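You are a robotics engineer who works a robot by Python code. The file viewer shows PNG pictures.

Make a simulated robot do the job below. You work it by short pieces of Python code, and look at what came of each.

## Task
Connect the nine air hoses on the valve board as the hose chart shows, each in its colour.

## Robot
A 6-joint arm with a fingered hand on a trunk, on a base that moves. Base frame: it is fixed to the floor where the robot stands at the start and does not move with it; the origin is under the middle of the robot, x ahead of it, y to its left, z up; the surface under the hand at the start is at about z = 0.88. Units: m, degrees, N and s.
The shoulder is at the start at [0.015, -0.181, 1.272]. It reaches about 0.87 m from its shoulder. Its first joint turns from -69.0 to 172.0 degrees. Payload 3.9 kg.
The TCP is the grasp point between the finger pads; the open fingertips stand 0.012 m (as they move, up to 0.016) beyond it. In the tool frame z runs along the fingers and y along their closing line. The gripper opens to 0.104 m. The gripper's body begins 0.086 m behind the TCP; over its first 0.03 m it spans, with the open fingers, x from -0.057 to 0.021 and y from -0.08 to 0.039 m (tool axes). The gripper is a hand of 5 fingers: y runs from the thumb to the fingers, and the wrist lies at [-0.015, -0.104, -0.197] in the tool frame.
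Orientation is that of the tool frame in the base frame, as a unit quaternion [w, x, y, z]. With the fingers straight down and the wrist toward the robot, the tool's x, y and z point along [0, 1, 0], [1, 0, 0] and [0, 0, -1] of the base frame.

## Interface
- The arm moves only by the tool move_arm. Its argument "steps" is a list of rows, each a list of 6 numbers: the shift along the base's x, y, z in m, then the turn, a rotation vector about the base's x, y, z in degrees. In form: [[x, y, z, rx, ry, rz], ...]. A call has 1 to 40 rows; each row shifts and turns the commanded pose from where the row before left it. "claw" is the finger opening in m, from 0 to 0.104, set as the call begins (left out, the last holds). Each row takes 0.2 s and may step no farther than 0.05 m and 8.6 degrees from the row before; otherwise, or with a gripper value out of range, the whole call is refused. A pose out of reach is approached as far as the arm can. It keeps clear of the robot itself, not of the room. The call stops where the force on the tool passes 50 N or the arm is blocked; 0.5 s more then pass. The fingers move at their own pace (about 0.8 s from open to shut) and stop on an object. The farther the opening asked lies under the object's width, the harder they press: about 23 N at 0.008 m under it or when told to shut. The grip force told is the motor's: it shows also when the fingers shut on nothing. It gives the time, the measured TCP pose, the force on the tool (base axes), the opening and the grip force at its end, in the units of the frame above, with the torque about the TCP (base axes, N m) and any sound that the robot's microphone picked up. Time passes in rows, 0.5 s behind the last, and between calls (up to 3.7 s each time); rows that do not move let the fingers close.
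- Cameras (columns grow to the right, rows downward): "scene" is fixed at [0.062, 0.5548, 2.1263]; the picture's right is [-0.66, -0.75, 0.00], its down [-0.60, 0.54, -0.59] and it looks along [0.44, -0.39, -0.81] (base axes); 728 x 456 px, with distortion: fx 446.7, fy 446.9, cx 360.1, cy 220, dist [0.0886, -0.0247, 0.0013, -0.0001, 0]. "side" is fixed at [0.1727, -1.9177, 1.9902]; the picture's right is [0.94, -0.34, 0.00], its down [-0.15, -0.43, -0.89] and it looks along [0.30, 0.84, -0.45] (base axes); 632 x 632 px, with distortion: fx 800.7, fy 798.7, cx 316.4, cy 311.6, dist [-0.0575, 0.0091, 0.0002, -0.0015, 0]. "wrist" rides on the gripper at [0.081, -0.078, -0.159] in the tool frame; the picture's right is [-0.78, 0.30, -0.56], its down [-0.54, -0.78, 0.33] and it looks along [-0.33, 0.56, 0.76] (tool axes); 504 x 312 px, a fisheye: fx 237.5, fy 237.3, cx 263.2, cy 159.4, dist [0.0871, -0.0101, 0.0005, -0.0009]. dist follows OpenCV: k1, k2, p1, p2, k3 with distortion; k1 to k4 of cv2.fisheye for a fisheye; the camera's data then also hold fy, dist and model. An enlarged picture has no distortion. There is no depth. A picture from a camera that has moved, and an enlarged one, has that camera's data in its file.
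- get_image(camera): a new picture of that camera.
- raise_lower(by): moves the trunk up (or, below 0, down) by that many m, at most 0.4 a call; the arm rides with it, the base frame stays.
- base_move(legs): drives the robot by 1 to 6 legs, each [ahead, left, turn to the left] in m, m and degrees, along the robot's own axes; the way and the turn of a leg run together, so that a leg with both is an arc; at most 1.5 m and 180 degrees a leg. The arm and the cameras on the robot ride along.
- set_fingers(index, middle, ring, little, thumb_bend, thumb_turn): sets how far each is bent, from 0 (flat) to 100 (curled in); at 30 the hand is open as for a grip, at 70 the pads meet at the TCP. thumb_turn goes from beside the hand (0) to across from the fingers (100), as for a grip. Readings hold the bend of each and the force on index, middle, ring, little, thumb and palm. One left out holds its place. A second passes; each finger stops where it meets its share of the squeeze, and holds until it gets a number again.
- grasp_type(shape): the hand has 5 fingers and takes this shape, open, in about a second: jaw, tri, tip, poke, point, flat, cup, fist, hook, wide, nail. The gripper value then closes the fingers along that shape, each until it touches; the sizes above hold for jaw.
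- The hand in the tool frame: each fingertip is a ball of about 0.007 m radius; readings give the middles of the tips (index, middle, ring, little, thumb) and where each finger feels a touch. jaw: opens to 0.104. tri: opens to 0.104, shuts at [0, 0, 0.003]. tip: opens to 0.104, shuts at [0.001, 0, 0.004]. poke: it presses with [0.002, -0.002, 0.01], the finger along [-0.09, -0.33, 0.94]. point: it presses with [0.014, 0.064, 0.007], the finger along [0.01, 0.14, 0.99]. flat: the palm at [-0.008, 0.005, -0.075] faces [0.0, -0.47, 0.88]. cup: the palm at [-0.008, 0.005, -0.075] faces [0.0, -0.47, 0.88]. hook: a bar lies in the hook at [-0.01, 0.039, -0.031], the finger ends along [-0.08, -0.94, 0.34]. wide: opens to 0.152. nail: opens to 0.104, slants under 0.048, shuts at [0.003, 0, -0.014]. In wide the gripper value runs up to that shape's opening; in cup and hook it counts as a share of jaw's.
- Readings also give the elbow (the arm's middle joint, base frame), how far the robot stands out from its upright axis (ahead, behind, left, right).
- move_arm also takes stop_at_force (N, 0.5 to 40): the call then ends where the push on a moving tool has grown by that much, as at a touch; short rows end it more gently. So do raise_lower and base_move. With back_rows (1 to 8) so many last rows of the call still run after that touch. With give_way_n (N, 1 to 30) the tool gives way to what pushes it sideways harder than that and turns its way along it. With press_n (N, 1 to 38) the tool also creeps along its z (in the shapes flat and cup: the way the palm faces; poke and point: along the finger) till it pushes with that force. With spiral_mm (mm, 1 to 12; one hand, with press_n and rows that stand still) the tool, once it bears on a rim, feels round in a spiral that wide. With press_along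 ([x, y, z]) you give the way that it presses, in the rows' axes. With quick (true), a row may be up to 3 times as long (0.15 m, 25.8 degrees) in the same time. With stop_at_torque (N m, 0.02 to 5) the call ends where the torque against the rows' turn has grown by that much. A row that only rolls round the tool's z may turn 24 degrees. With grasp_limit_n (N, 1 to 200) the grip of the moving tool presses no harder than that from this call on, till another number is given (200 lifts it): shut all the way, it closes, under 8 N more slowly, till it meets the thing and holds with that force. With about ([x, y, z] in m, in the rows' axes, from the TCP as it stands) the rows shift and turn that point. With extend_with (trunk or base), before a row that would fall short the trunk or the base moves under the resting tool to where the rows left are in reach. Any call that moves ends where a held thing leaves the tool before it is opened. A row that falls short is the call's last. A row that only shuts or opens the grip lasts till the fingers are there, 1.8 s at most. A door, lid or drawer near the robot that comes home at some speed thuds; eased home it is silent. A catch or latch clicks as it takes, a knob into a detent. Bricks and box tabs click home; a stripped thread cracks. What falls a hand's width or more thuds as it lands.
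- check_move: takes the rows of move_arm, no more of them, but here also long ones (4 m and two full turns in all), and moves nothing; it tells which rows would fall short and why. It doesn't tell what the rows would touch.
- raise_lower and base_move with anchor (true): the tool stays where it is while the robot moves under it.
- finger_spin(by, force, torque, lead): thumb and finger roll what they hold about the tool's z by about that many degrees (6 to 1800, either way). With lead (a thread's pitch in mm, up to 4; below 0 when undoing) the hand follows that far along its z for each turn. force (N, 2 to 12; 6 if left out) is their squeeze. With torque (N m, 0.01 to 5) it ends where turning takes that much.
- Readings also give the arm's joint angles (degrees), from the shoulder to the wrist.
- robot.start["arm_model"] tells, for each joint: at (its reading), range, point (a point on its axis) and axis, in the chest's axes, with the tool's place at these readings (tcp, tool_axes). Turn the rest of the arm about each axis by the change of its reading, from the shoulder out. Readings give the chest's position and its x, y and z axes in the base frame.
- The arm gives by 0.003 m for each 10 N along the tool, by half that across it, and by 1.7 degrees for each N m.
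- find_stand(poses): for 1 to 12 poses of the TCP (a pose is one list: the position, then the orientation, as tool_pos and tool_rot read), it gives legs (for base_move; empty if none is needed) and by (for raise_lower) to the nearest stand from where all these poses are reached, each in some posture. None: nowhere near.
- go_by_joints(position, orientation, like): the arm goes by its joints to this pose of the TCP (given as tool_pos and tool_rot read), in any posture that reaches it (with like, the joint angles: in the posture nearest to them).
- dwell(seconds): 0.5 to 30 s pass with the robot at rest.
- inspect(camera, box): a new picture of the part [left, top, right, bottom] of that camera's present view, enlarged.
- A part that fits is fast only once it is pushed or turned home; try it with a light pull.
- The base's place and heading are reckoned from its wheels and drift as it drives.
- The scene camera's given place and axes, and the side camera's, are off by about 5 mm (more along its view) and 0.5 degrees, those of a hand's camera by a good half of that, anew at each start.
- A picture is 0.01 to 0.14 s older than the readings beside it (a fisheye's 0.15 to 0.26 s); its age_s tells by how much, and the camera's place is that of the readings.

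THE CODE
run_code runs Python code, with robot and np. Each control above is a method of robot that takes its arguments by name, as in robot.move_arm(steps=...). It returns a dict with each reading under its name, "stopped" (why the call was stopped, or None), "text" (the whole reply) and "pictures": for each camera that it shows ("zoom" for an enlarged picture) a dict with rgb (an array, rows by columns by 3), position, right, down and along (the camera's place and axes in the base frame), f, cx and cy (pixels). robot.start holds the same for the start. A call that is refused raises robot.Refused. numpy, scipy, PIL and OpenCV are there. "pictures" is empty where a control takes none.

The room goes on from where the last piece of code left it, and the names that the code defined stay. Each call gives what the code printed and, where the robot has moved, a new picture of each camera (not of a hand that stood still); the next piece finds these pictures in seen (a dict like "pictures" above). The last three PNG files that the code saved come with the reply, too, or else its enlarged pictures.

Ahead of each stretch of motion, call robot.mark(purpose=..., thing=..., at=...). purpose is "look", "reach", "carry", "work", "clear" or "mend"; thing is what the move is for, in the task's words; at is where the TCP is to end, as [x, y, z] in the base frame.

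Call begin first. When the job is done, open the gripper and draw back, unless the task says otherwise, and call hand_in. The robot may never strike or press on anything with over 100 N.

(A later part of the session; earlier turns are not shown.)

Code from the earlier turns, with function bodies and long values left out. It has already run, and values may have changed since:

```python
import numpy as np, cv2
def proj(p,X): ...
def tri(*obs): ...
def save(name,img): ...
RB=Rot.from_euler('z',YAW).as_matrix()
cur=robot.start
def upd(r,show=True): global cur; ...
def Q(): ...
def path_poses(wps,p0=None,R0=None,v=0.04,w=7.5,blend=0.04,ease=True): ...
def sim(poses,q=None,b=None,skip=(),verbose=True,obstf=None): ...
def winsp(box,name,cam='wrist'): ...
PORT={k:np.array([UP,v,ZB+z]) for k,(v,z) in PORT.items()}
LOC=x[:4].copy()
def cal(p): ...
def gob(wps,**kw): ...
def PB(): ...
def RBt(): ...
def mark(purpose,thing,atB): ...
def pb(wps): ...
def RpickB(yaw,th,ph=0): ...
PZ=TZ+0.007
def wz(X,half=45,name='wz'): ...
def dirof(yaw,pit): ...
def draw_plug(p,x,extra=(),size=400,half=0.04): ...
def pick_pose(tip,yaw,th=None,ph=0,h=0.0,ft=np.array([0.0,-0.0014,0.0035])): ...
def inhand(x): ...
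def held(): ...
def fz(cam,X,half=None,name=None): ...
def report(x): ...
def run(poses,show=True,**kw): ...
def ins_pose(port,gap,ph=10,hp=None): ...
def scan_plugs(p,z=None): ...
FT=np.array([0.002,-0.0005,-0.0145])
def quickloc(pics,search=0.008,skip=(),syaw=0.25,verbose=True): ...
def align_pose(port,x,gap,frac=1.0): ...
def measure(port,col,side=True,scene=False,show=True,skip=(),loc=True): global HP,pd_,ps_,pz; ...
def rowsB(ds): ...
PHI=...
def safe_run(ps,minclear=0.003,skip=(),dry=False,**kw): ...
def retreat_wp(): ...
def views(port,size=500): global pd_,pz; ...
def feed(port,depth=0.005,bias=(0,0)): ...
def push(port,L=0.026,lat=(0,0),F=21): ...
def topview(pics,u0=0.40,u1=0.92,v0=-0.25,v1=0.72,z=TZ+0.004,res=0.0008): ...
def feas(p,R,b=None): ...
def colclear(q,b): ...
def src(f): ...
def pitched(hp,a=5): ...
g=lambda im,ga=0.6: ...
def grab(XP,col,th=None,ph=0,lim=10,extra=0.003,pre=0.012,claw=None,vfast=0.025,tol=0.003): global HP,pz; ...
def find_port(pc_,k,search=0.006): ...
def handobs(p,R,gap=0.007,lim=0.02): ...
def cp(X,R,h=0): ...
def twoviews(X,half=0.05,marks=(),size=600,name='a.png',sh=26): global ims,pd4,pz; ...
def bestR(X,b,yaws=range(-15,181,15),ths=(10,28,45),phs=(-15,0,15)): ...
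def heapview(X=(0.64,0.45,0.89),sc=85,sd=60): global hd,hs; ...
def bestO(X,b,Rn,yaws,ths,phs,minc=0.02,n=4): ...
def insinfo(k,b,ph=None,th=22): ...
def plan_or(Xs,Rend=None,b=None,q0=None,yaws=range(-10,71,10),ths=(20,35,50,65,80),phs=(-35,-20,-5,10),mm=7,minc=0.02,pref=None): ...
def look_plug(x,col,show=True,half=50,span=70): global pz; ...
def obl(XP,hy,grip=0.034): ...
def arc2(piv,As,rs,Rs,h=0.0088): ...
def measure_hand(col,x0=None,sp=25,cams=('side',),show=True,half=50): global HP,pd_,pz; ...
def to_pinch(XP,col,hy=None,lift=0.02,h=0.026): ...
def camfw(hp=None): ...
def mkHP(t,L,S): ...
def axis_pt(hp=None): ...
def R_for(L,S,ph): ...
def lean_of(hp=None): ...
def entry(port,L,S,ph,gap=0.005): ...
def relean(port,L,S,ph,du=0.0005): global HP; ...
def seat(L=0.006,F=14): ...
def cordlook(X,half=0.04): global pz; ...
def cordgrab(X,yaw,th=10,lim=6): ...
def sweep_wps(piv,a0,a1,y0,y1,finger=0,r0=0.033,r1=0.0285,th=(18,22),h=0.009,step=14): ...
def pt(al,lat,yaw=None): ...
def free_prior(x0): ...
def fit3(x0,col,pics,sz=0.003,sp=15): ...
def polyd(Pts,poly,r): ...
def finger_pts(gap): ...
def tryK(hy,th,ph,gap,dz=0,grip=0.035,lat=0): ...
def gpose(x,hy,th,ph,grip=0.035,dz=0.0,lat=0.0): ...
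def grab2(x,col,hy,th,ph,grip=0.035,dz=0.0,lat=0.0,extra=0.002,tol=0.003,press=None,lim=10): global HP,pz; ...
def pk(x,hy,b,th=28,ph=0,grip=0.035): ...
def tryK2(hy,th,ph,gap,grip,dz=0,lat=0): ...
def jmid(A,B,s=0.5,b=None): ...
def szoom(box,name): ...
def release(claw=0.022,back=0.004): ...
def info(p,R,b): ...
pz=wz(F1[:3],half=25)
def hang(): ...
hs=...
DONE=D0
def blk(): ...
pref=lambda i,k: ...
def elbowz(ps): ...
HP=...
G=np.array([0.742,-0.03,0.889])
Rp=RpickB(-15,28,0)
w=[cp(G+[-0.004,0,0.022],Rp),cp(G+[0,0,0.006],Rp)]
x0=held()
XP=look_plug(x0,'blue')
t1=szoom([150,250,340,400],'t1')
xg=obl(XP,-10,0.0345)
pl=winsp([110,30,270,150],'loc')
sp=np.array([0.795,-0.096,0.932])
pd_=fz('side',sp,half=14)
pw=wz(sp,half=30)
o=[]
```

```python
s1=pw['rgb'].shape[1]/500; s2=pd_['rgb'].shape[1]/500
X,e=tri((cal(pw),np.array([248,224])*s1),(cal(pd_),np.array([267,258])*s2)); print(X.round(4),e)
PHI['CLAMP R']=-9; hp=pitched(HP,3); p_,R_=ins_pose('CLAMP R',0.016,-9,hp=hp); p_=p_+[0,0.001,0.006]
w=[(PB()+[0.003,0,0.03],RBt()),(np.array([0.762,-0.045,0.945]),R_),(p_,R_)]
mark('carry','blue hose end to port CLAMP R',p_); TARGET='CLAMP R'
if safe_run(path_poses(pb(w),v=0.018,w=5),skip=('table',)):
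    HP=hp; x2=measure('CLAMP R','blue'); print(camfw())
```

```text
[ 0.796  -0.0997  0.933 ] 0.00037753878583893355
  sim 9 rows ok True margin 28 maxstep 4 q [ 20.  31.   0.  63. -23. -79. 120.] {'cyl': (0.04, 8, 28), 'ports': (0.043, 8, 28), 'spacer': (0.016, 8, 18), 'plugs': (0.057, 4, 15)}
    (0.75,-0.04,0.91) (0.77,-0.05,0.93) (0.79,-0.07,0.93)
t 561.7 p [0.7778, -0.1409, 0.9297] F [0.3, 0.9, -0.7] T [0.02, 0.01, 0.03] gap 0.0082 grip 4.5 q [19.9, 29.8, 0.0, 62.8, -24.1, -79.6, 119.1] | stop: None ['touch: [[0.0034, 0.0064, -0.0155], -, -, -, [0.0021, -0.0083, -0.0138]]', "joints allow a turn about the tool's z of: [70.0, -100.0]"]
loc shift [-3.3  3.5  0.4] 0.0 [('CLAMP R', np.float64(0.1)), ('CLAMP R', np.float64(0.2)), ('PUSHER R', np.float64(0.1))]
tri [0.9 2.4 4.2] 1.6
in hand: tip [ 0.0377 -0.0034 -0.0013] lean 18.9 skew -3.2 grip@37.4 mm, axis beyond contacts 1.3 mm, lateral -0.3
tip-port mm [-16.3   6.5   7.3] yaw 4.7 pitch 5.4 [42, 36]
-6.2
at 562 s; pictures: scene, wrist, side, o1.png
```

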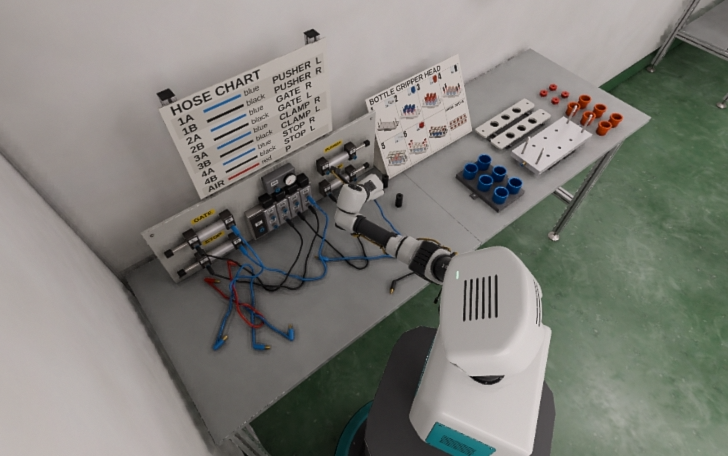

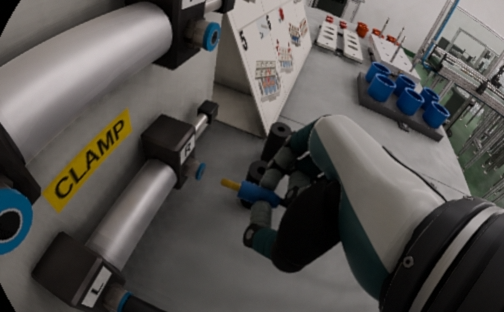

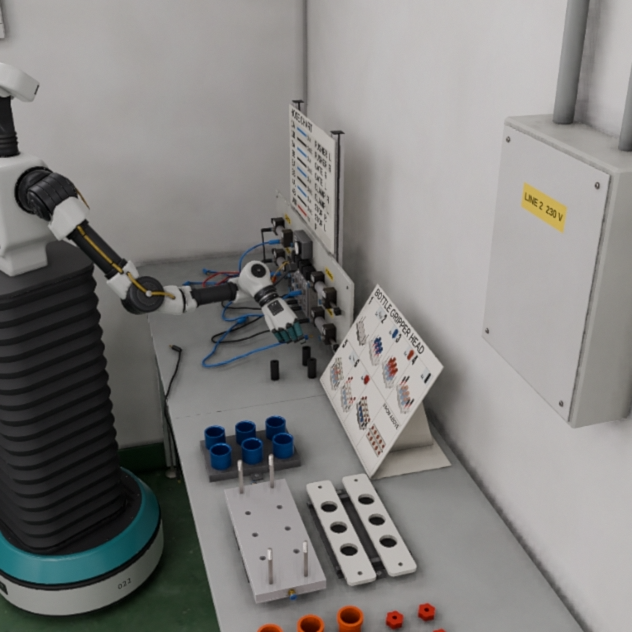

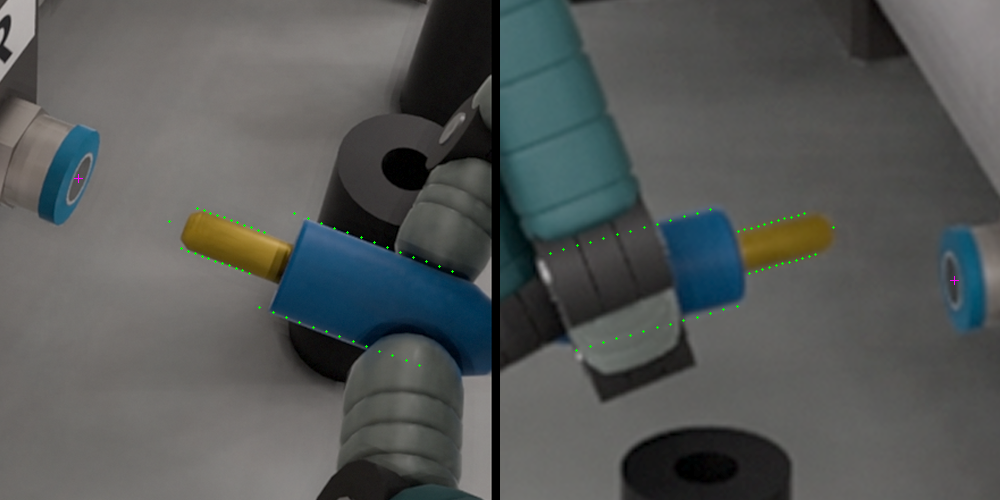

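```python
x2=measure('CLAMP R','blue')
print(cur['finger forces'], cur.get('grip_force'))
```

```text
loc shift [-0.   0.   0.1] 0.0 [('CLAMP R', np.float64(0.1)), ('CLAMP R', np.float64(0.1)), ('PUSHER R', np.float64(0.1))]
tri [1.  1.1 2.3] 1.7
in hand: tip [ 0.0376 -0.0033 -0.0012] lean 18.9 skew -2.8 grip@37.4 mm, axis beyond contacts 1.4 mm, lateral -0.5
tip-port mm [-16.3   6.4   7.3] yaw 4.3 pitch 5.4 [41, 38]
[5.1, 0.1, 0.0, 0.1, 5.3, 0.0] 4.5
at 562 s; pictures: o1.png
```

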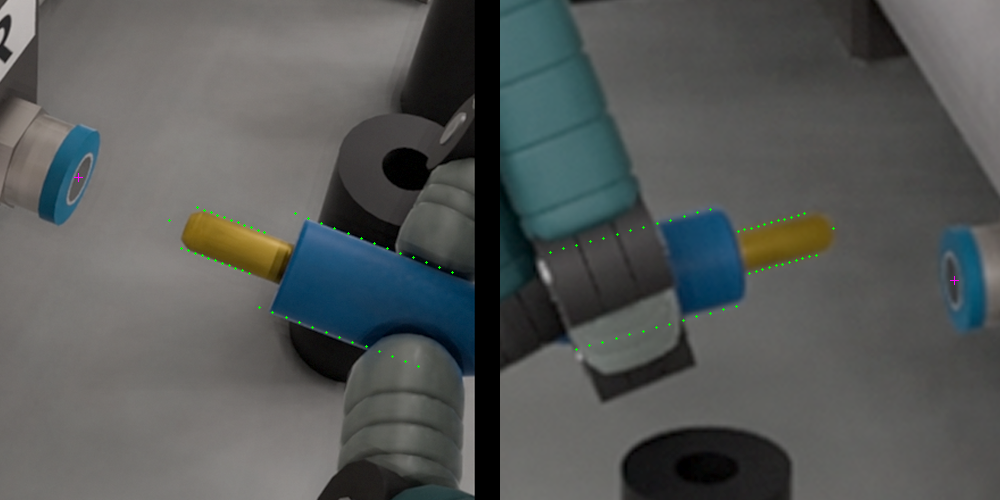

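```python
ps_=fz('scene',PORT['CLAMP R']-[0.01,0,0])
ims=[draw_plug(cal(p_),x2,[PORT['CLAMP R']],size=600,half=0.025) for p_ in (pz,pd_,ps_)]
save('o1.png',np.hstack(ims))
for p_ in (pz,pd_,ps_):
    c=cal(p_); d=PORT['CLAMP R']-np.array(c['position']); print(np.round(d/np.linalg.norm(d),3),np.linalg.norm(d).round(3))
print(LOC); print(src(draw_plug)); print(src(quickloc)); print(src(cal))
```

```text
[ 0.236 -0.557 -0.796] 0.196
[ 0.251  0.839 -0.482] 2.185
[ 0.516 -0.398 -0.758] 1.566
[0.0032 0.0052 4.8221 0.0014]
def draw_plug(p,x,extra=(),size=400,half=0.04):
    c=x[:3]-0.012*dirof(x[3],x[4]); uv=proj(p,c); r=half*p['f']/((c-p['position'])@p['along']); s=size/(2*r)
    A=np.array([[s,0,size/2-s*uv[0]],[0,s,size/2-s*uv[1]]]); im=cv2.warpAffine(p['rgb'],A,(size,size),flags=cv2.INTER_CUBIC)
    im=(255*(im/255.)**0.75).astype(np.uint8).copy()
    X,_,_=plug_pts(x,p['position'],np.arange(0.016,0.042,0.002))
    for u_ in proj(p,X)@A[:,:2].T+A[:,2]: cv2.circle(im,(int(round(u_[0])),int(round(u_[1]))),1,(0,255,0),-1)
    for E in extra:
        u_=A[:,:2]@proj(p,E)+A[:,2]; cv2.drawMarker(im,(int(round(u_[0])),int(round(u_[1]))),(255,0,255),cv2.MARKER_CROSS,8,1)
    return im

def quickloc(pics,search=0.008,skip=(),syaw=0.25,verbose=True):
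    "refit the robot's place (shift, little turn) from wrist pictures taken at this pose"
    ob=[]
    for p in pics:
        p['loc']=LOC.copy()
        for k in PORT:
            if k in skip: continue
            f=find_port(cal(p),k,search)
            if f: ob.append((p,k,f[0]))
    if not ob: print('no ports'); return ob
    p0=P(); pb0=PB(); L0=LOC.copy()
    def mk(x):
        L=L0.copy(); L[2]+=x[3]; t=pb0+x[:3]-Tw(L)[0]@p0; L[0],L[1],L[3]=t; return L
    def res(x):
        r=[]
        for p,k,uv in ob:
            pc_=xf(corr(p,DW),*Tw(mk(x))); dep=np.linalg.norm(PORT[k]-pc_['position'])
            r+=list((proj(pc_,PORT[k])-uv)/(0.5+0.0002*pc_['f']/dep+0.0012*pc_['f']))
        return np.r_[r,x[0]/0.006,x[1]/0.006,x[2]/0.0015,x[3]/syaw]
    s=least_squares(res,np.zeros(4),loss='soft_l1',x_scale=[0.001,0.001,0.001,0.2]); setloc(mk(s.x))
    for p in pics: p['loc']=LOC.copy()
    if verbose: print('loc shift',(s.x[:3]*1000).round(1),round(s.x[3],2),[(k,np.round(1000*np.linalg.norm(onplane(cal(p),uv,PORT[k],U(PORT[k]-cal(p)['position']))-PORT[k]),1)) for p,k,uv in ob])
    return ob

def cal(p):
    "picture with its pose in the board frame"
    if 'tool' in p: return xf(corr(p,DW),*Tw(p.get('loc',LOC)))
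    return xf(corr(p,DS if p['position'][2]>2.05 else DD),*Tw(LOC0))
at 562 s; pictures: o1.png
```

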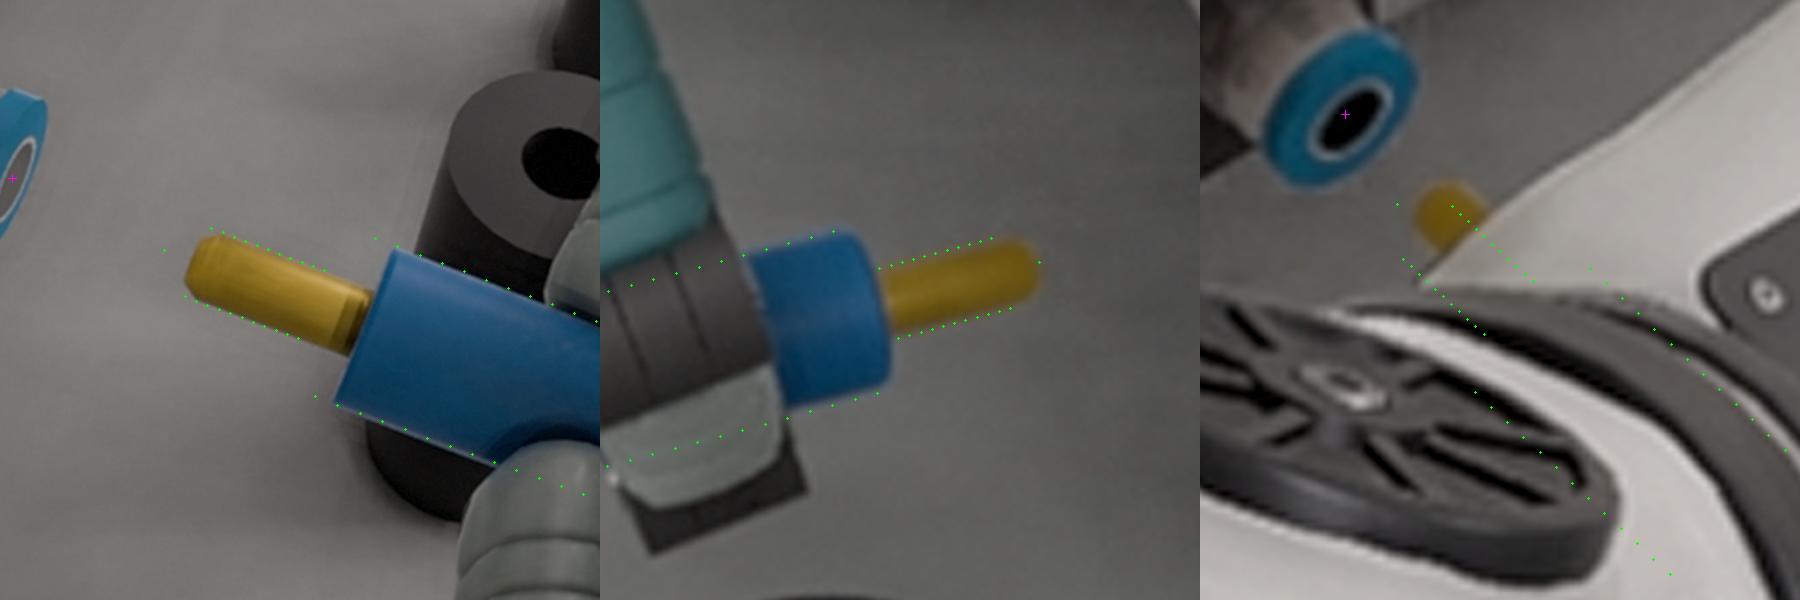

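```python
def crop2pix(p,x,uv,size,half):
    c=x[:3]-0.012*dirof(x[3],x[4]); u0=proj(p,c); r=half*p['f']/((c-p['position'])@p['along']); s=size/(2*r)
    return (np.array(uv,float)-size/2)/s+u0
cps=[cal(pz),cal(pd_),cal(ps_)]
tips=[crop2pix(cps[0],x2,(194,260),600,0.025),crop2pix(cps[1],x2,(436,268),600,0.025),crop2pix(cps[2],x2,(240,208),600,0.025)]
prt=[find_port(c,'CLAMP R',0.004) for c in cps]
print([None if f is None else (f[0]-proj(c,PORT['CLAMP R'])).round(1) for f,c in zip(prt,cps)])
offs=[np.zeros(2) if f is None else f[0]-proj(c,PORT['CLAMP R']) for f,c in zip(prt,cps)]
import itertools
for idx in [(0,1),(0,2),(1,2),(0,1,2)]:
    X,e=tri(*[(cps[i],tips[i]-offs[i]) for i in idx]); print(idx,((X-PORT['CLAMP R'])*1000).round(1),np.round(e*1000,2))
print([ (c['f'],c['rgb'].shape) for c in cps])
```

```text
[array([0.6, 0.5]), array([-0.2,  0.2]), array([0.4, 0.6])]
(0, 1) [-17.5   5.7   7. ] 1.3
(0, 2) [-18.5   5.1   7.7] 1.17
(1, 2) [-17.2   3.9   8. ] 0.58
(0, 1, 2) [-17.7   4.8   7.4] 1.64
[(1132.0, (504, 504, 3)), (4848.7, (632, 632, 3)), (2670.4, (453, 728, 3))]
at 562 s; pictures: none, as the robot has not moved
```

```python
x2[:3]=PORT['CLAMP R']+np.array([-17.8,5.6,7.1])/1000
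HP=inhand(x2); report(x2)
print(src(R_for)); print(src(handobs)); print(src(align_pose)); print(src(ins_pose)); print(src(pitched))
for L in (19,21,23,25):
  for ph in (-9,-4,0):
    hp=pitched(HP,L-18.9)
    o=[]
    for gap in (0.0,-0.021):
        p,R=ins_pose('CLAMP R',gap,ph,hp=hp); h=handobs(p,R); o.append(h)
    print(L,ph,o)
```

```text
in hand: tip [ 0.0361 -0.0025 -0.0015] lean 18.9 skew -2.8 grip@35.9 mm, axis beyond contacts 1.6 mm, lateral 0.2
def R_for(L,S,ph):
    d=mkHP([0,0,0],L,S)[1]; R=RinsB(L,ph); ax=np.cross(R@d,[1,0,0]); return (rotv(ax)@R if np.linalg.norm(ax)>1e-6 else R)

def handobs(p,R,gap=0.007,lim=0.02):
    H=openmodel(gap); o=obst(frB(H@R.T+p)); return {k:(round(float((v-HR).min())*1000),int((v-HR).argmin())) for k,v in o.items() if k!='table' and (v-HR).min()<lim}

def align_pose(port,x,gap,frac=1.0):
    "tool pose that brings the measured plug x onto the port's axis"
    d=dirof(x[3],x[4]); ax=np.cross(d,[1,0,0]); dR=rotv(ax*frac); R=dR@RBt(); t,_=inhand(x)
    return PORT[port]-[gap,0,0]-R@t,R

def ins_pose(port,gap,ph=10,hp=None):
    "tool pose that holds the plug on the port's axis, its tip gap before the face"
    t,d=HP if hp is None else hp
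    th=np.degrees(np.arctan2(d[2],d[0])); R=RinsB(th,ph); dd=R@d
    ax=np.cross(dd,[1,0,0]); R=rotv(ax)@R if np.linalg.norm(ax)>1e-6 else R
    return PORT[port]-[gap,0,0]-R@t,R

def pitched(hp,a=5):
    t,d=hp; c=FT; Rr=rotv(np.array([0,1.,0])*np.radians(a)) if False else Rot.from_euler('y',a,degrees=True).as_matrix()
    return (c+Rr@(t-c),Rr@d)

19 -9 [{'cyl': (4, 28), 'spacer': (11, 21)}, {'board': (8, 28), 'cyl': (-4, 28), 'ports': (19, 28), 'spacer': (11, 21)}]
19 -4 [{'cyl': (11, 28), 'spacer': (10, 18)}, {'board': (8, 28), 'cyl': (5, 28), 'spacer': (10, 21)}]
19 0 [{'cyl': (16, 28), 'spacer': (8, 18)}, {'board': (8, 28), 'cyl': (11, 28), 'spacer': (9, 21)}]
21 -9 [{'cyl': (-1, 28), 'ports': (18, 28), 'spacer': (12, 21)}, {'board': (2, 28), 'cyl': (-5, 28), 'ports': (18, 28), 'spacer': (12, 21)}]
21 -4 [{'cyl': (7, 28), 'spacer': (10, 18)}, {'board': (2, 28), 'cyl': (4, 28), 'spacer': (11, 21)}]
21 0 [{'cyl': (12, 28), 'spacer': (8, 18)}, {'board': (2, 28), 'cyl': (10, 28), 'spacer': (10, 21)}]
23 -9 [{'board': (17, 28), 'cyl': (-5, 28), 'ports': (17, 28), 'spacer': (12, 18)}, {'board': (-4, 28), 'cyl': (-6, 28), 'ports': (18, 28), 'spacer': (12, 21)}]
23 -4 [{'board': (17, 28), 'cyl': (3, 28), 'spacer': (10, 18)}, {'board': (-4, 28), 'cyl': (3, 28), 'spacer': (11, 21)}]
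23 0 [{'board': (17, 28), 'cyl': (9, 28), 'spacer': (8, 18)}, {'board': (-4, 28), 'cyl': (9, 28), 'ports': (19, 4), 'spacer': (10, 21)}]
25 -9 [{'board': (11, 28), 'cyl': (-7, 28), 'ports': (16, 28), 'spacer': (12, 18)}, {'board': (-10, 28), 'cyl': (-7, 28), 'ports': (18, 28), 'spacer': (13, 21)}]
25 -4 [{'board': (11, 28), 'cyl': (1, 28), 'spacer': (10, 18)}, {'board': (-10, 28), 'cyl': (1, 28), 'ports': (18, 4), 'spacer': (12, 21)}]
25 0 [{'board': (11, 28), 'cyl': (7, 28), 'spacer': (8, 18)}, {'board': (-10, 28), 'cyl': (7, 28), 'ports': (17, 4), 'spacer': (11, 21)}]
at 562 s; pictures: none, as the robot has not moved
```

```python
print(Q().round(0))
for ph in (-9,-4,-2,0):
    o=[]
    for gap in (0.005,-0.021):
        p,R=ins_pose('CLAMP R',gap,ph); q=feas(p,R); o.append(None if q is None else (q.round(0),round(colclear(q),3) if True else 0))
    print(ph,o)
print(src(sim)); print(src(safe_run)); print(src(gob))
```

```text
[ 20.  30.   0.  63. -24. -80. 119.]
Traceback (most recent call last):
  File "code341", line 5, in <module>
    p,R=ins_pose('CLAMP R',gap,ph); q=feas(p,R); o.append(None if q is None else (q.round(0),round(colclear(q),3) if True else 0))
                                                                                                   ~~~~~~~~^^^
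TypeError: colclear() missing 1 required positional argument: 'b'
at 562 s; pictures: none, as the robot has not moved
```

```python
for ph in (-9,-4,-2,0):
    o=[]
    for gap in (0.005,-0.021):
        p,R=ins_pose('CLAMP R',gap,ph); q=feas(p,R); o.append(None if q is None else q.round(0))
    print(ph,o)
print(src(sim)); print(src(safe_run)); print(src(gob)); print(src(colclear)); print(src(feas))
```

```text
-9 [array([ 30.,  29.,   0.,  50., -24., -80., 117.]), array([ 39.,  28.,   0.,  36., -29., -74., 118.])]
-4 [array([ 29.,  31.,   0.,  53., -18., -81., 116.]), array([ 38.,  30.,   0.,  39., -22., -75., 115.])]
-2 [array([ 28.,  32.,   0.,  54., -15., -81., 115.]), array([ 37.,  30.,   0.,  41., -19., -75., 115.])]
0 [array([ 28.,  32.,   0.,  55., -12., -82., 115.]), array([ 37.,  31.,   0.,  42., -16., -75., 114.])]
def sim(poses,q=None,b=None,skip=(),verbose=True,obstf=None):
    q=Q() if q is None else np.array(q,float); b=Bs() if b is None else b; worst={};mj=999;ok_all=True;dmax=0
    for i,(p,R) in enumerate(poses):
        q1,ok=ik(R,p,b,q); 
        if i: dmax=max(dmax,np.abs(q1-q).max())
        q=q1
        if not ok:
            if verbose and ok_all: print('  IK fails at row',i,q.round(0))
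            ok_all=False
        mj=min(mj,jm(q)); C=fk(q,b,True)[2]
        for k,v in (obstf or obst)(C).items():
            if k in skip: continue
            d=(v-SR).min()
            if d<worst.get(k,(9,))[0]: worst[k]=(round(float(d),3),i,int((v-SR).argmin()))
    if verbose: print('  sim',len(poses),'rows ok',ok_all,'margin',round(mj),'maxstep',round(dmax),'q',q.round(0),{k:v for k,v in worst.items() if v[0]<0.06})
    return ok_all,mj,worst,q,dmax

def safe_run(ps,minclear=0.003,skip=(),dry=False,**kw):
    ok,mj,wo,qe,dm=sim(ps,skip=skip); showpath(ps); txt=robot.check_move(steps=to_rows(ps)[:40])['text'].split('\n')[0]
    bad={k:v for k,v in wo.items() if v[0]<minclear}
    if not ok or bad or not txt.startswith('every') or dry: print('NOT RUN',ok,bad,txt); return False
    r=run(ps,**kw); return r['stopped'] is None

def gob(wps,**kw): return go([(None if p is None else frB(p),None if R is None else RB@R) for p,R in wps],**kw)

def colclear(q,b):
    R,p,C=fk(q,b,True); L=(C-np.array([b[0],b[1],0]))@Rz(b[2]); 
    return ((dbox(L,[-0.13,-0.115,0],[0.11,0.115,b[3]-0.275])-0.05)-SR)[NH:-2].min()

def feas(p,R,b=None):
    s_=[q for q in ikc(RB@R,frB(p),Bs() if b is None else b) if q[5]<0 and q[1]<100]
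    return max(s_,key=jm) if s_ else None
at 562 s; pictures: none, as the robot has not moved
```

```python
PHI['CLAMP R']=-2
mark('work','blue hose end into port CLAMP R',ins_pose('CLAMP R',-0.019,-2)[0])
ok=entry('CLAMP R',20,-2.0,-2,gap=0.005)
x3=measure('CLAMP R','blue',scene=False)
```

```text
sim 7 rows ok True margin 35 maxstep 2 q [ 30.  31.   0.  51. -16. -78. 115.] {'board': (0.028, 6, 28), 'chart': (0.042, 6, 28), 'cyl': (0.013, 6, 28), 'ports': (0.036, 6, 28), 'spacer': (0.008, 5, 18)}
t 563.4 p [0.7893, -0.1446, 0.9254] F [-0.7, 0.2, 0.2] T [0.01, -0.01, -0.02] gap 0.0082 grip 4.1 q [26.2, 31.2, 0.0, 56.5, -15.8, -81.0, 115.4] | stop: None ['touch: [[0.0041, 0.0063, -0.0156], -, -, -, [0.0034, -0.008, -0.0144]]', "joints allow a turn about the tool's z of: [40.0, -100.0]"]
  off [-4.6 -0.4  0.6] [1.4 1.1]
loc shift [ 0.6 -1.3  0.1] -0.0 [('CLAMP R', np.float64(0.1)), ('CLAMP R', np.float64(0.2)), ('PUSHER R', np.float64(0.1))]
tri [0.3 1.4 3. ] 0.8
in hand: tip [ 0.0352 -0.003  -0.0033] lean 17.2 skew -2.9 grip@33.5 mm, axis beyond contacts 1.9 mm, lateral -0.4
tip-port mm [-5.6 -1.2  2. ] yaw 1.5 pitch 2.9 [42, 33]
at 563 s; pictures: scene, wrist, side, o1.png
```

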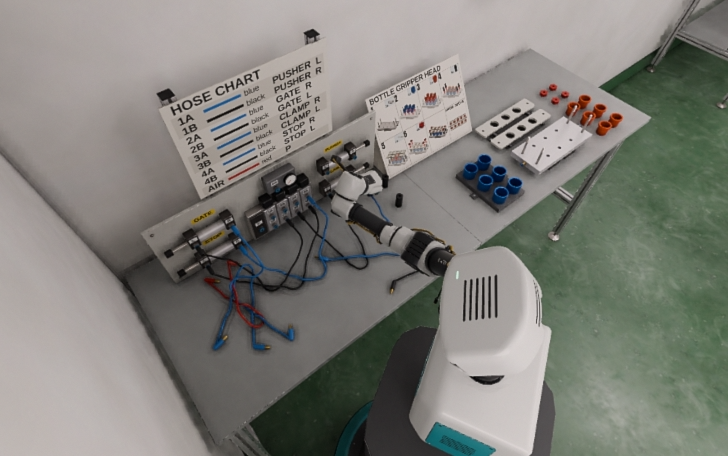

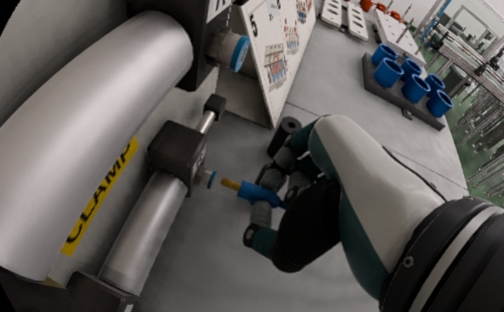

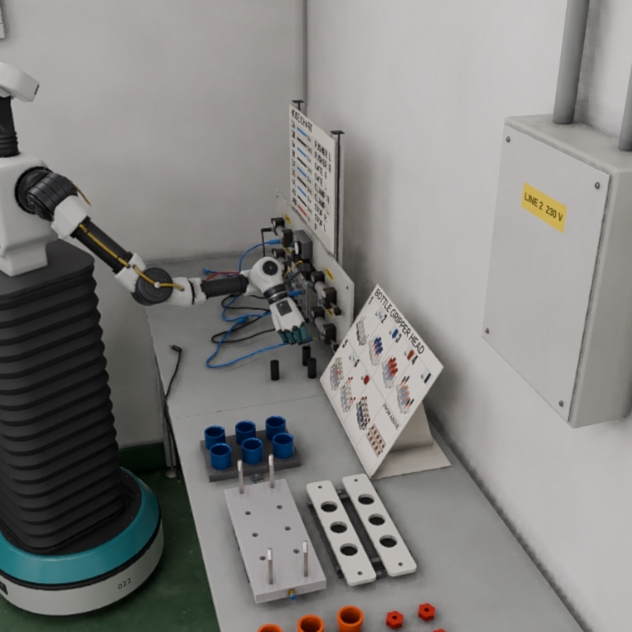

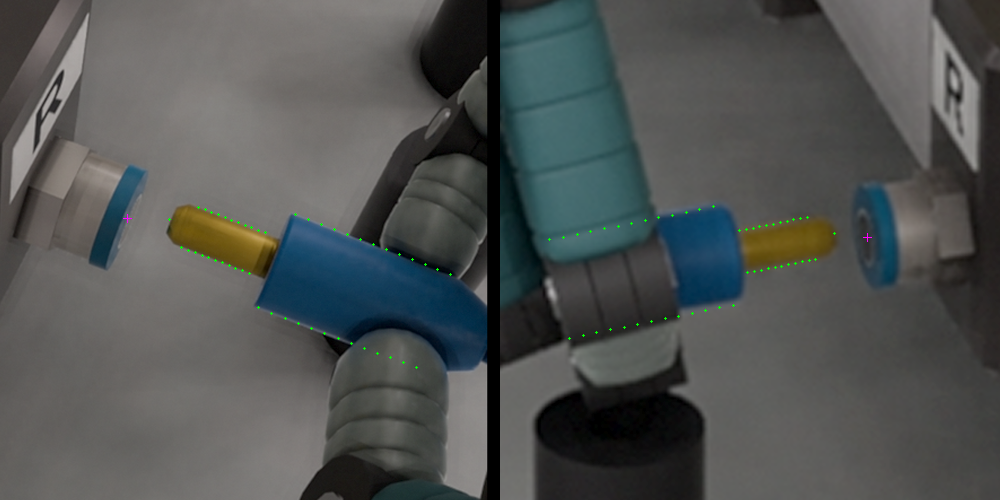

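```python
d=feed('CLAMP R'); views('CLAMP R')
```

```text
t 564.7 p [0.7964, -0.1442, 0.9227] F [-1.1, -0.4, 0.1] T [-0.02, 0.0, -0.04] gap 0.0082 grip 4.3 q [29.2, 30.4, 0.0, 51.6, -17.4, -78.6, 115.3] | stop: None ['touch: [[0.0044, 0.0056, -0.0148], -, -, -, [0.0022, -0.0075, -0.0141]]', "joints allow a turn about the tool's z of: [30.0, -100.0]"]
  fed [ 1.4 -0.2 -0.7] F [-1.1 -0.5  0.1] [5.3, 0.0, 0.0, 0.1, 5.2, 0.1]
at 565 s; pictures: scene, wrist, side, o1.png
```

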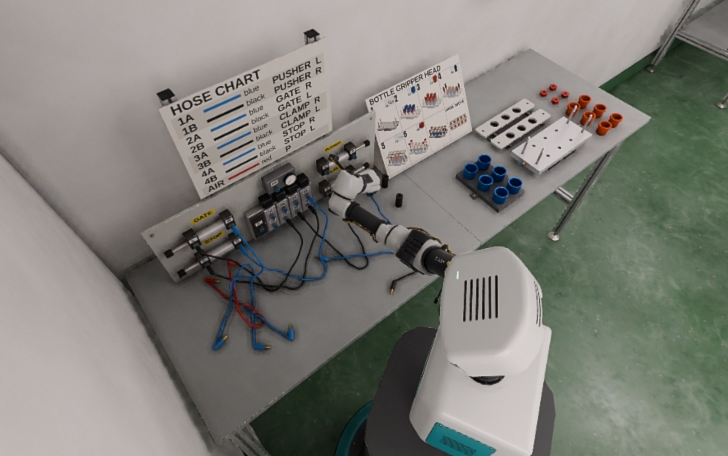

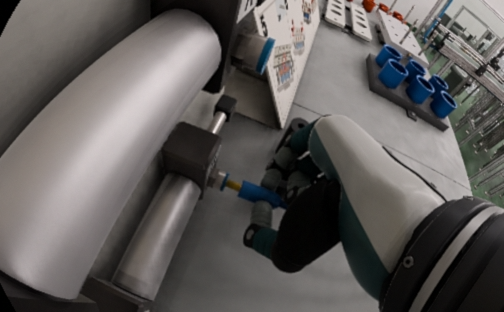

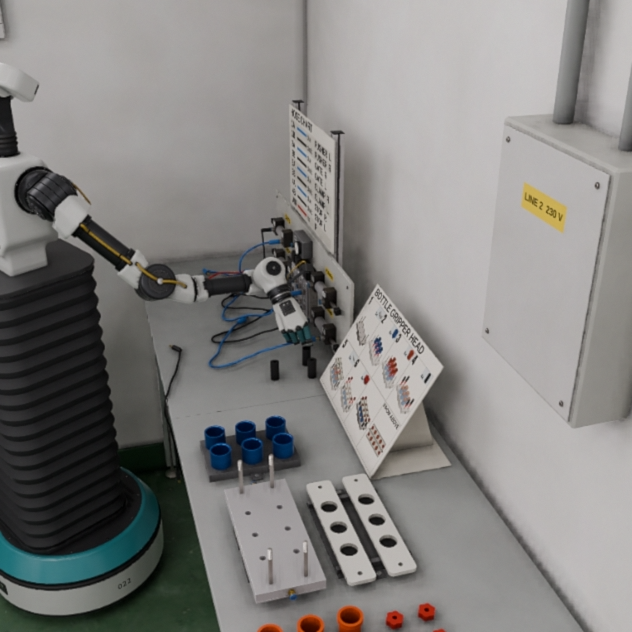

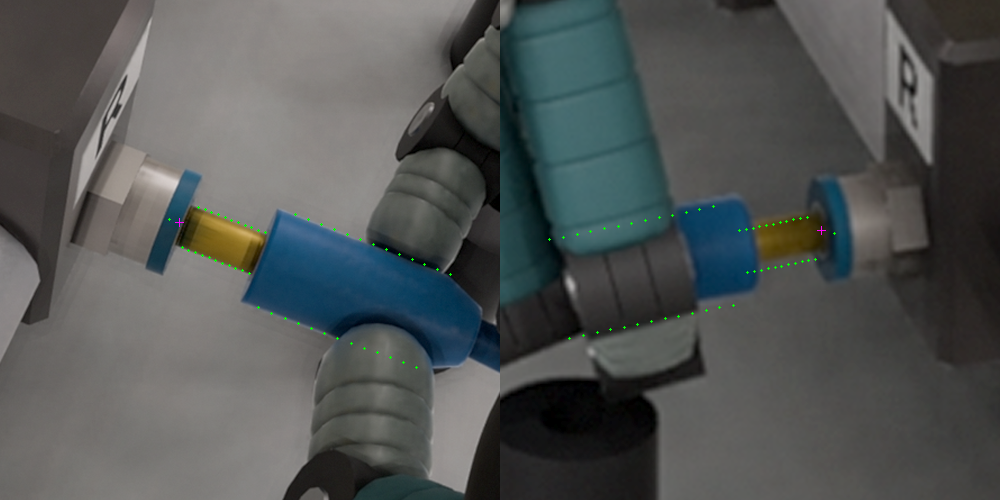

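```python
sn=push('CLAMP R',0.021); print(sn); views('CLAMP R')
```

```text
t 567.1 p [0.8076, -0.1442, 0.922] F [-11.3, 0.7, 1.2] T [0.02, -0.18, -0.05] gap 0.0076 grip 21.5 q [33.5, 29.8, 0.0, 44.7, -19.2, -75.5, 115.4] | stop: stopped in row 8: the force on the tool changed by as much as was asked; the commanded pose now lies on the row's line, as far along as the tool got ['touch: [[0.0038, 0.0041, -0.0144], -, -, -, [-0.0006, -0.0073, -0.0157]]', "joints allow a turn about the tool's z of: [20.0, -100.0]", "stopped in row 8: the force on the tool changed by as much as was asked; the commanded pose now lies on the row's line, as far along as the tool got"]
  pushed [11.2  0.9 -0.7] F [-11.3  -0.3   1.2] [21.6, 0.0, 0.0, 0.0, 22.8, 0.0]
False
at 567 s; pictures: scene, wrist, side, o1.png
```

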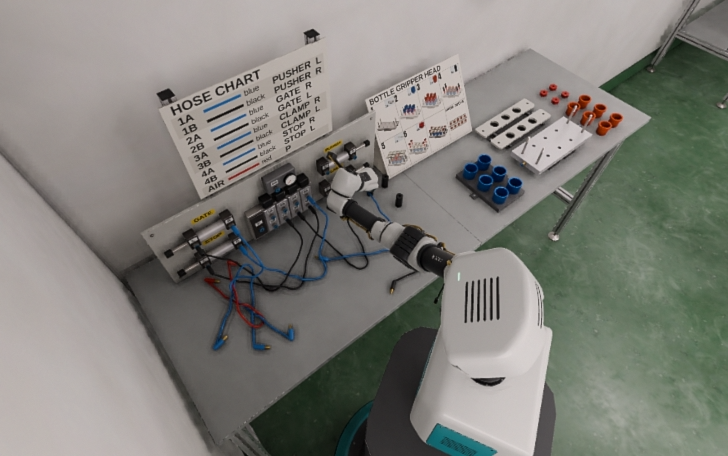

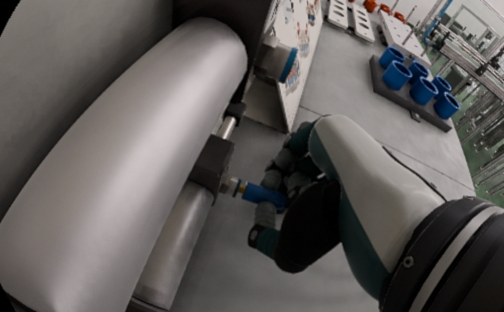

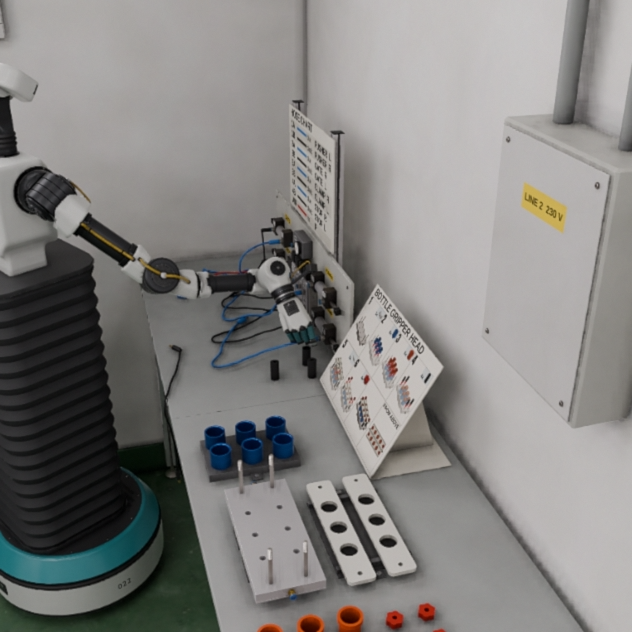

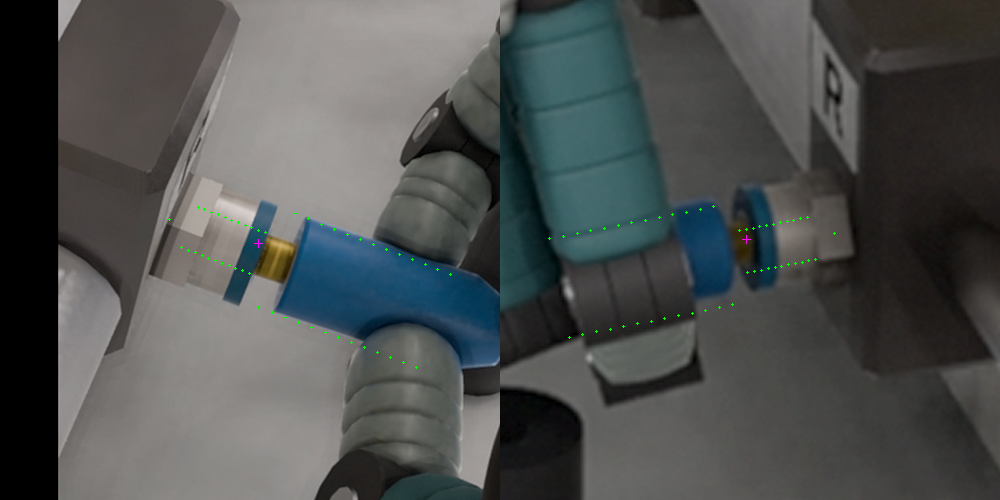

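```python
p_a=PB(); r=upd(robot.move_arm(steps=rowsB([[0.003,0,0]]*4),stop_at_force=17)); print('  more',((PB()-p_a)*1000).round(1),'F',(RB.T@cur['wrist_force']).round(1),'snap' in r['text']); views('CLAMP R')
```

```text
t 568.3 p [0.8153, -0.146, 0.9222] F [-24.4, 5.3, 2.6] T [-0.09, -0.36, -0.07] gap 0.0074 grip 22.1 q [37.8, 29.2, 0.0, 37.4, -21.3, -72.3, 115.6] | stop: None ['touch: [[0.0042, 0.0053, -0.0148], -, -, -, [-0.0023, -0.0066, -0.0169]]', "joints allow a turn about the tool's z of: [10.0, -100.0]", 'heard: snap']
  more [ 7.8 -1.1  0.2] F [-24.8   3.2   2.6] True
at 568 s; pictures: scene, wrist, side, o1.png
```

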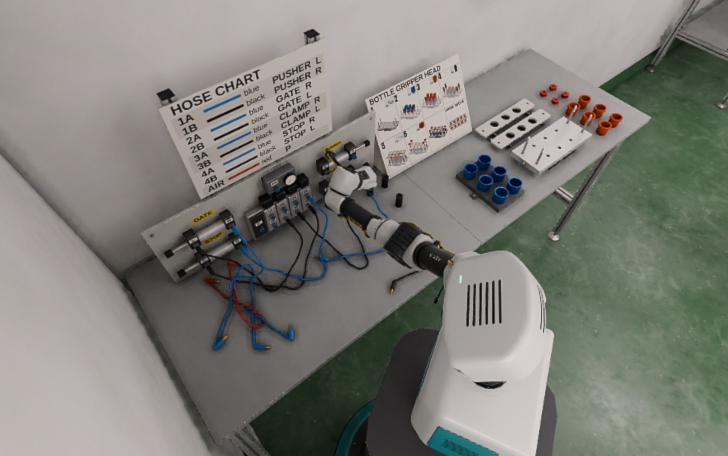

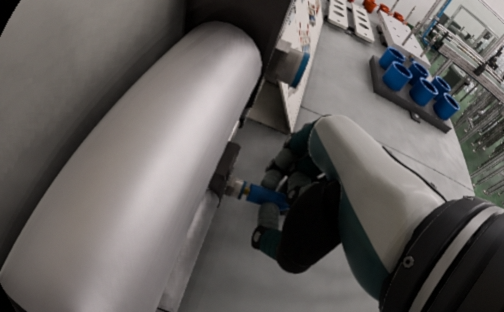

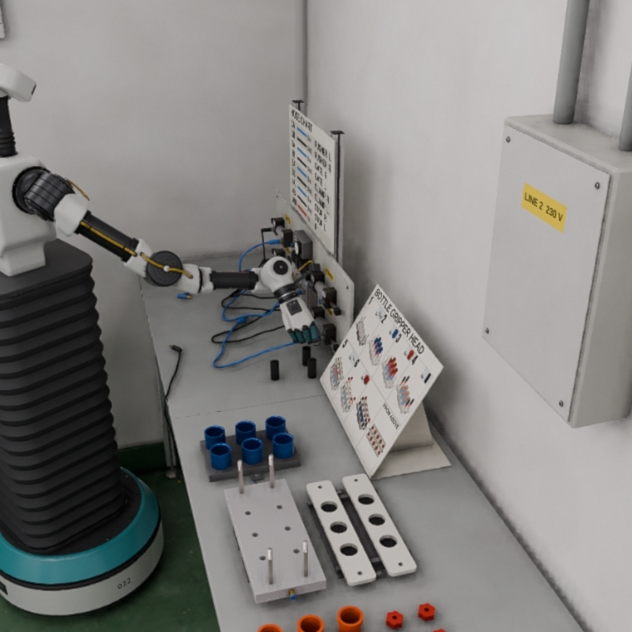

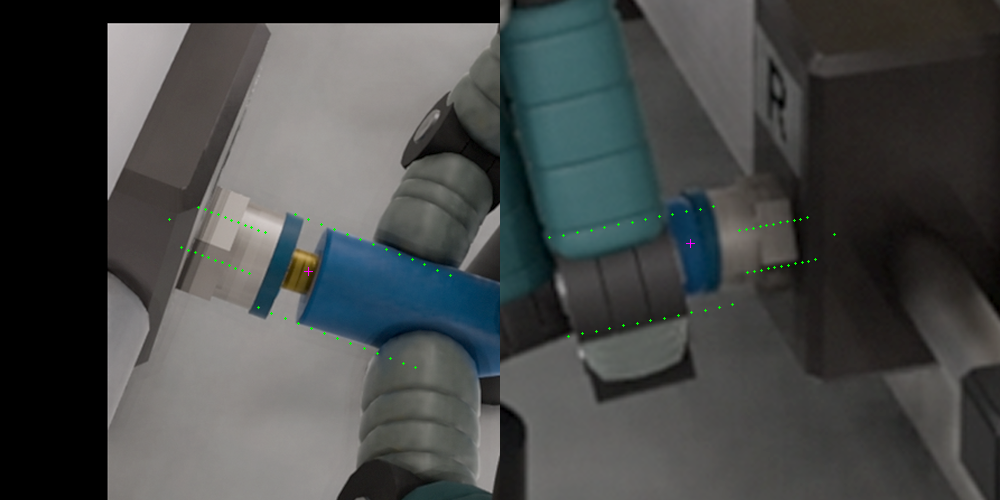

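```python
views('CLAMP R'); print(pz.get('age_s')); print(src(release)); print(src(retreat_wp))
```

```text
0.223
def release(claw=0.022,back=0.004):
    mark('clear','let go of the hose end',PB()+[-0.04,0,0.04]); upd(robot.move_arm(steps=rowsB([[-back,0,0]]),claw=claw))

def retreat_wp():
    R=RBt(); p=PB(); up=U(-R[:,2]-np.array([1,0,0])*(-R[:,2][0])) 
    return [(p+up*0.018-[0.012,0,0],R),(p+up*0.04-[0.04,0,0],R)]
at 568 s; pictures: o1.png
```

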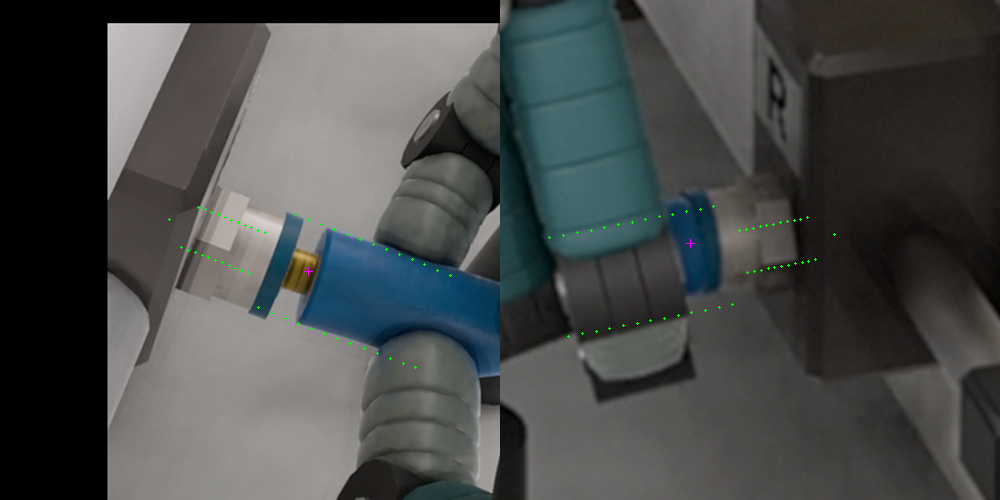

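```python
for gp in (0.007,0.016,0.019,0.022):
    print(gp,[handobs(PB()-[b_,0,0],RBt(),gap=gp) for b_ in (0.004,0.008)])
for p,R in retreat_wp(): print(handobs(p-[0.006,0,0],R,gap=0.018))
```

```text
0.007 [{'board': (15, 28), 'cyl': (5, 28), 'spacer': (6, 21)}, {'board': (19, 28), 'cyl': (6, 28), 'spacer': (6, 21)}]
0.016 [{'board': (15, 28), 'cyl': (5, 28), 'spacer': (6, 21)}, {'board': (19, 28), 'cyl': (6, 28), 'spacer': (6, 21)}]
0.019 [{'board': (15, 28), 'cyl': (5, 28), 'spacer': (6, 21)}, {'board': (19, 28), 'cyl': (6, 28), 'spacer': (6, 21)}]
0.022 [{'board': (15, 28), 'cyl': (5, 28), 'spacer': (6, 21)}, {'board': (19, 28), 'cyl': (6, 28), 'spacer': (6, 21)}]
{}
{}
at 568 s; pictures: none, as the robot has not moved
```

```python
DONE.add('CLAMP R'); TARGET=None
release(0.02,back=0.008)
ok=safe_run(path_poses(pb(retreat_wp()),v=0.015,w=6),skip=('plugs',))
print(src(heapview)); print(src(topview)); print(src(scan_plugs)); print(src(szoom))
```

```text
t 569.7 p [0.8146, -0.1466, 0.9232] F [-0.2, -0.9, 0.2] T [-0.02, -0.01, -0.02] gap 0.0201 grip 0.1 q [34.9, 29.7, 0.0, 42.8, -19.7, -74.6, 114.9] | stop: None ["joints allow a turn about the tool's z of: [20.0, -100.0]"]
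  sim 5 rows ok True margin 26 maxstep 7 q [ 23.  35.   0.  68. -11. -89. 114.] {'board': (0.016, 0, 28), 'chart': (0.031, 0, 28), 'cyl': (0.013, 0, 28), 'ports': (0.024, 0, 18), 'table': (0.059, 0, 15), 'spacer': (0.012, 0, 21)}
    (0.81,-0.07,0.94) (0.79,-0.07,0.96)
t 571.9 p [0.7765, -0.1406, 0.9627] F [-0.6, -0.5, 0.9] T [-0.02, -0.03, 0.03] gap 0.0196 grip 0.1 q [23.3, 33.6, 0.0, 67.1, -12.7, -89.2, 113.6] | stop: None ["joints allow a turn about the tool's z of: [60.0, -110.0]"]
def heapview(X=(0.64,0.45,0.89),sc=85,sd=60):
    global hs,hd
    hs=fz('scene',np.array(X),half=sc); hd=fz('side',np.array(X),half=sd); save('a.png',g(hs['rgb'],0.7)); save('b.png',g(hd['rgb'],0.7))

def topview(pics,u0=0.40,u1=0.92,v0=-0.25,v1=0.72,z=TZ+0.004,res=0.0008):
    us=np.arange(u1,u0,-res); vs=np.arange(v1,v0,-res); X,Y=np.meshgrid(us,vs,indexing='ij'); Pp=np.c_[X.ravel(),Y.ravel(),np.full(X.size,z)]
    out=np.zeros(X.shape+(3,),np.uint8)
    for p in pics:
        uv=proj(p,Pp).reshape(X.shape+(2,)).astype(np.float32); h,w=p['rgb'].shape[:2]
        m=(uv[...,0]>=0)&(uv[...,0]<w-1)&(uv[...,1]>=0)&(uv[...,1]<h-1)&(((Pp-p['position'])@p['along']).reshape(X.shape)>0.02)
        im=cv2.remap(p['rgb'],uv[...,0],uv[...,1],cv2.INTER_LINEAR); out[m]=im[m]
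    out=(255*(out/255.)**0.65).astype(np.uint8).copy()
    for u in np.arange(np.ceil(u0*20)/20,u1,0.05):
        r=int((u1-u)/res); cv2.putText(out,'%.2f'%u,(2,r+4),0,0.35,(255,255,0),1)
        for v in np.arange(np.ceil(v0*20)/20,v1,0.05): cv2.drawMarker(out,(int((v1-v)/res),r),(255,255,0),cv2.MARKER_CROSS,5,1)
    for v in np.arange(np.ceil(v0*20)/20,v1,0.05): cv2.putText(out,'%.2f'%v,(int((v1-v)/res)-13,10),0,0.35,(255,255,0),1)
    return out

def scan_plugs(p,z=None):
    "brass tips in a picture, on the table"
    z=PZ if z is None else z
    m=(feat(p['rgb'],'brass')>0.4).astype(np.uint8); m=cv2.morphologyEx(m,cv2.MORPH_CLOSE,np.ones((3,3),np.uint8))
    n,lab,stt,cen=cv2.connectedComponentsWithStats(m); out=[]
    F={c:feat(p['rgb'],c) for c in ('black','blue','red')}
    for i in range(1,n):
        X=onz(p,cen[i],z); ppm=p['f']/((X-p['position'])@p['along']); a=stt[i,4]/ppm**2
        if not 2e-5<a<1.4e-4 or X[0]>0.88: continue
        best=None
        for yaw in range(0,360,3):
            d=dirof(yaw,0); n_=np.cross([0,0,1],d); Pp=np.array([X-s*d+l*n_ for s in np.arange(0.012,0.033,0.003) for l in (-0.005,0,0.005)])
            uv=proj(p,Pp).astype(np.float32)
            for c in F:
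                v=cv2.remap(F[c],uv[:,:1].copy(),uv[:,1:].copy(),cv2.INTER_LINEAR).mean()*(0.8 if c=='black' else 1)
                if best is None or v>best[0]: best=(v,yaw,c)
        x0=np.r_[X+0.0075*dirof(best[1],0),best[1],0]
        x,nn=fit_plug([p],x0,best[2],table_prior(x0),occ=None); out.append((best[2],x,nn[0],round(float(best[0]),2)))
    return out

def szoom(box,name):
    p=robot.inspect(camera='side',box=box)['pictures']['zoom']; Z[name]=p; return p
at 572 s; pictures: scene, wrist, side
```

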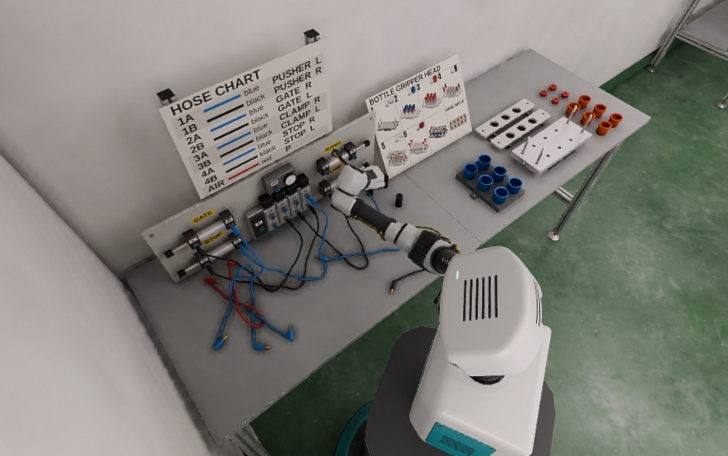

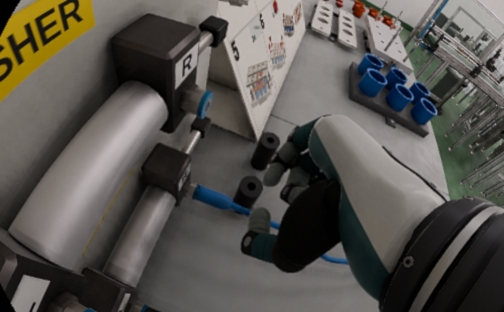

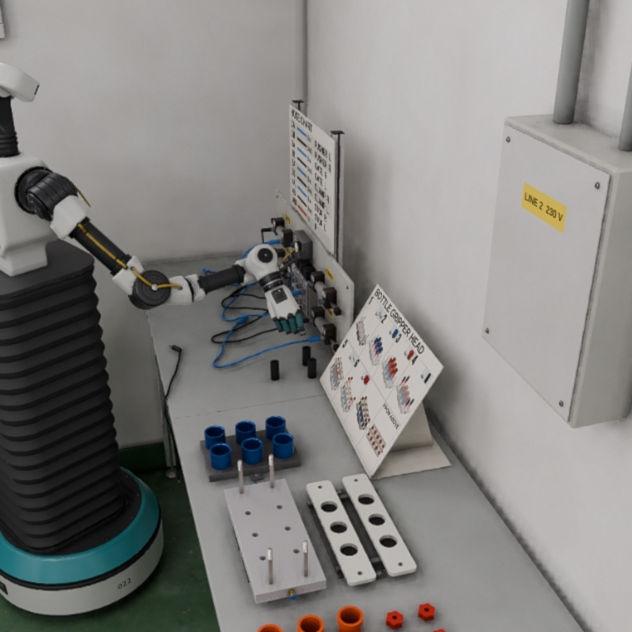

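```python
heapview((0.67,0.18,0.90),sc=55,sd=45)
sp=scan_plugs(cal(hs))
for c,x,n,s in sp: print(c,x.round(3),n,s)
save('c.png',topview([cal(hs)],u0=0.48,u1=0.88,v0=-0.05,v1=0.42,res=0.0005))
```

```text
blue [ 0.699  0.206  0.889 36.868  0.012] 49 0.97
at 572 s; pictures: a.png, b.png, c.png
```

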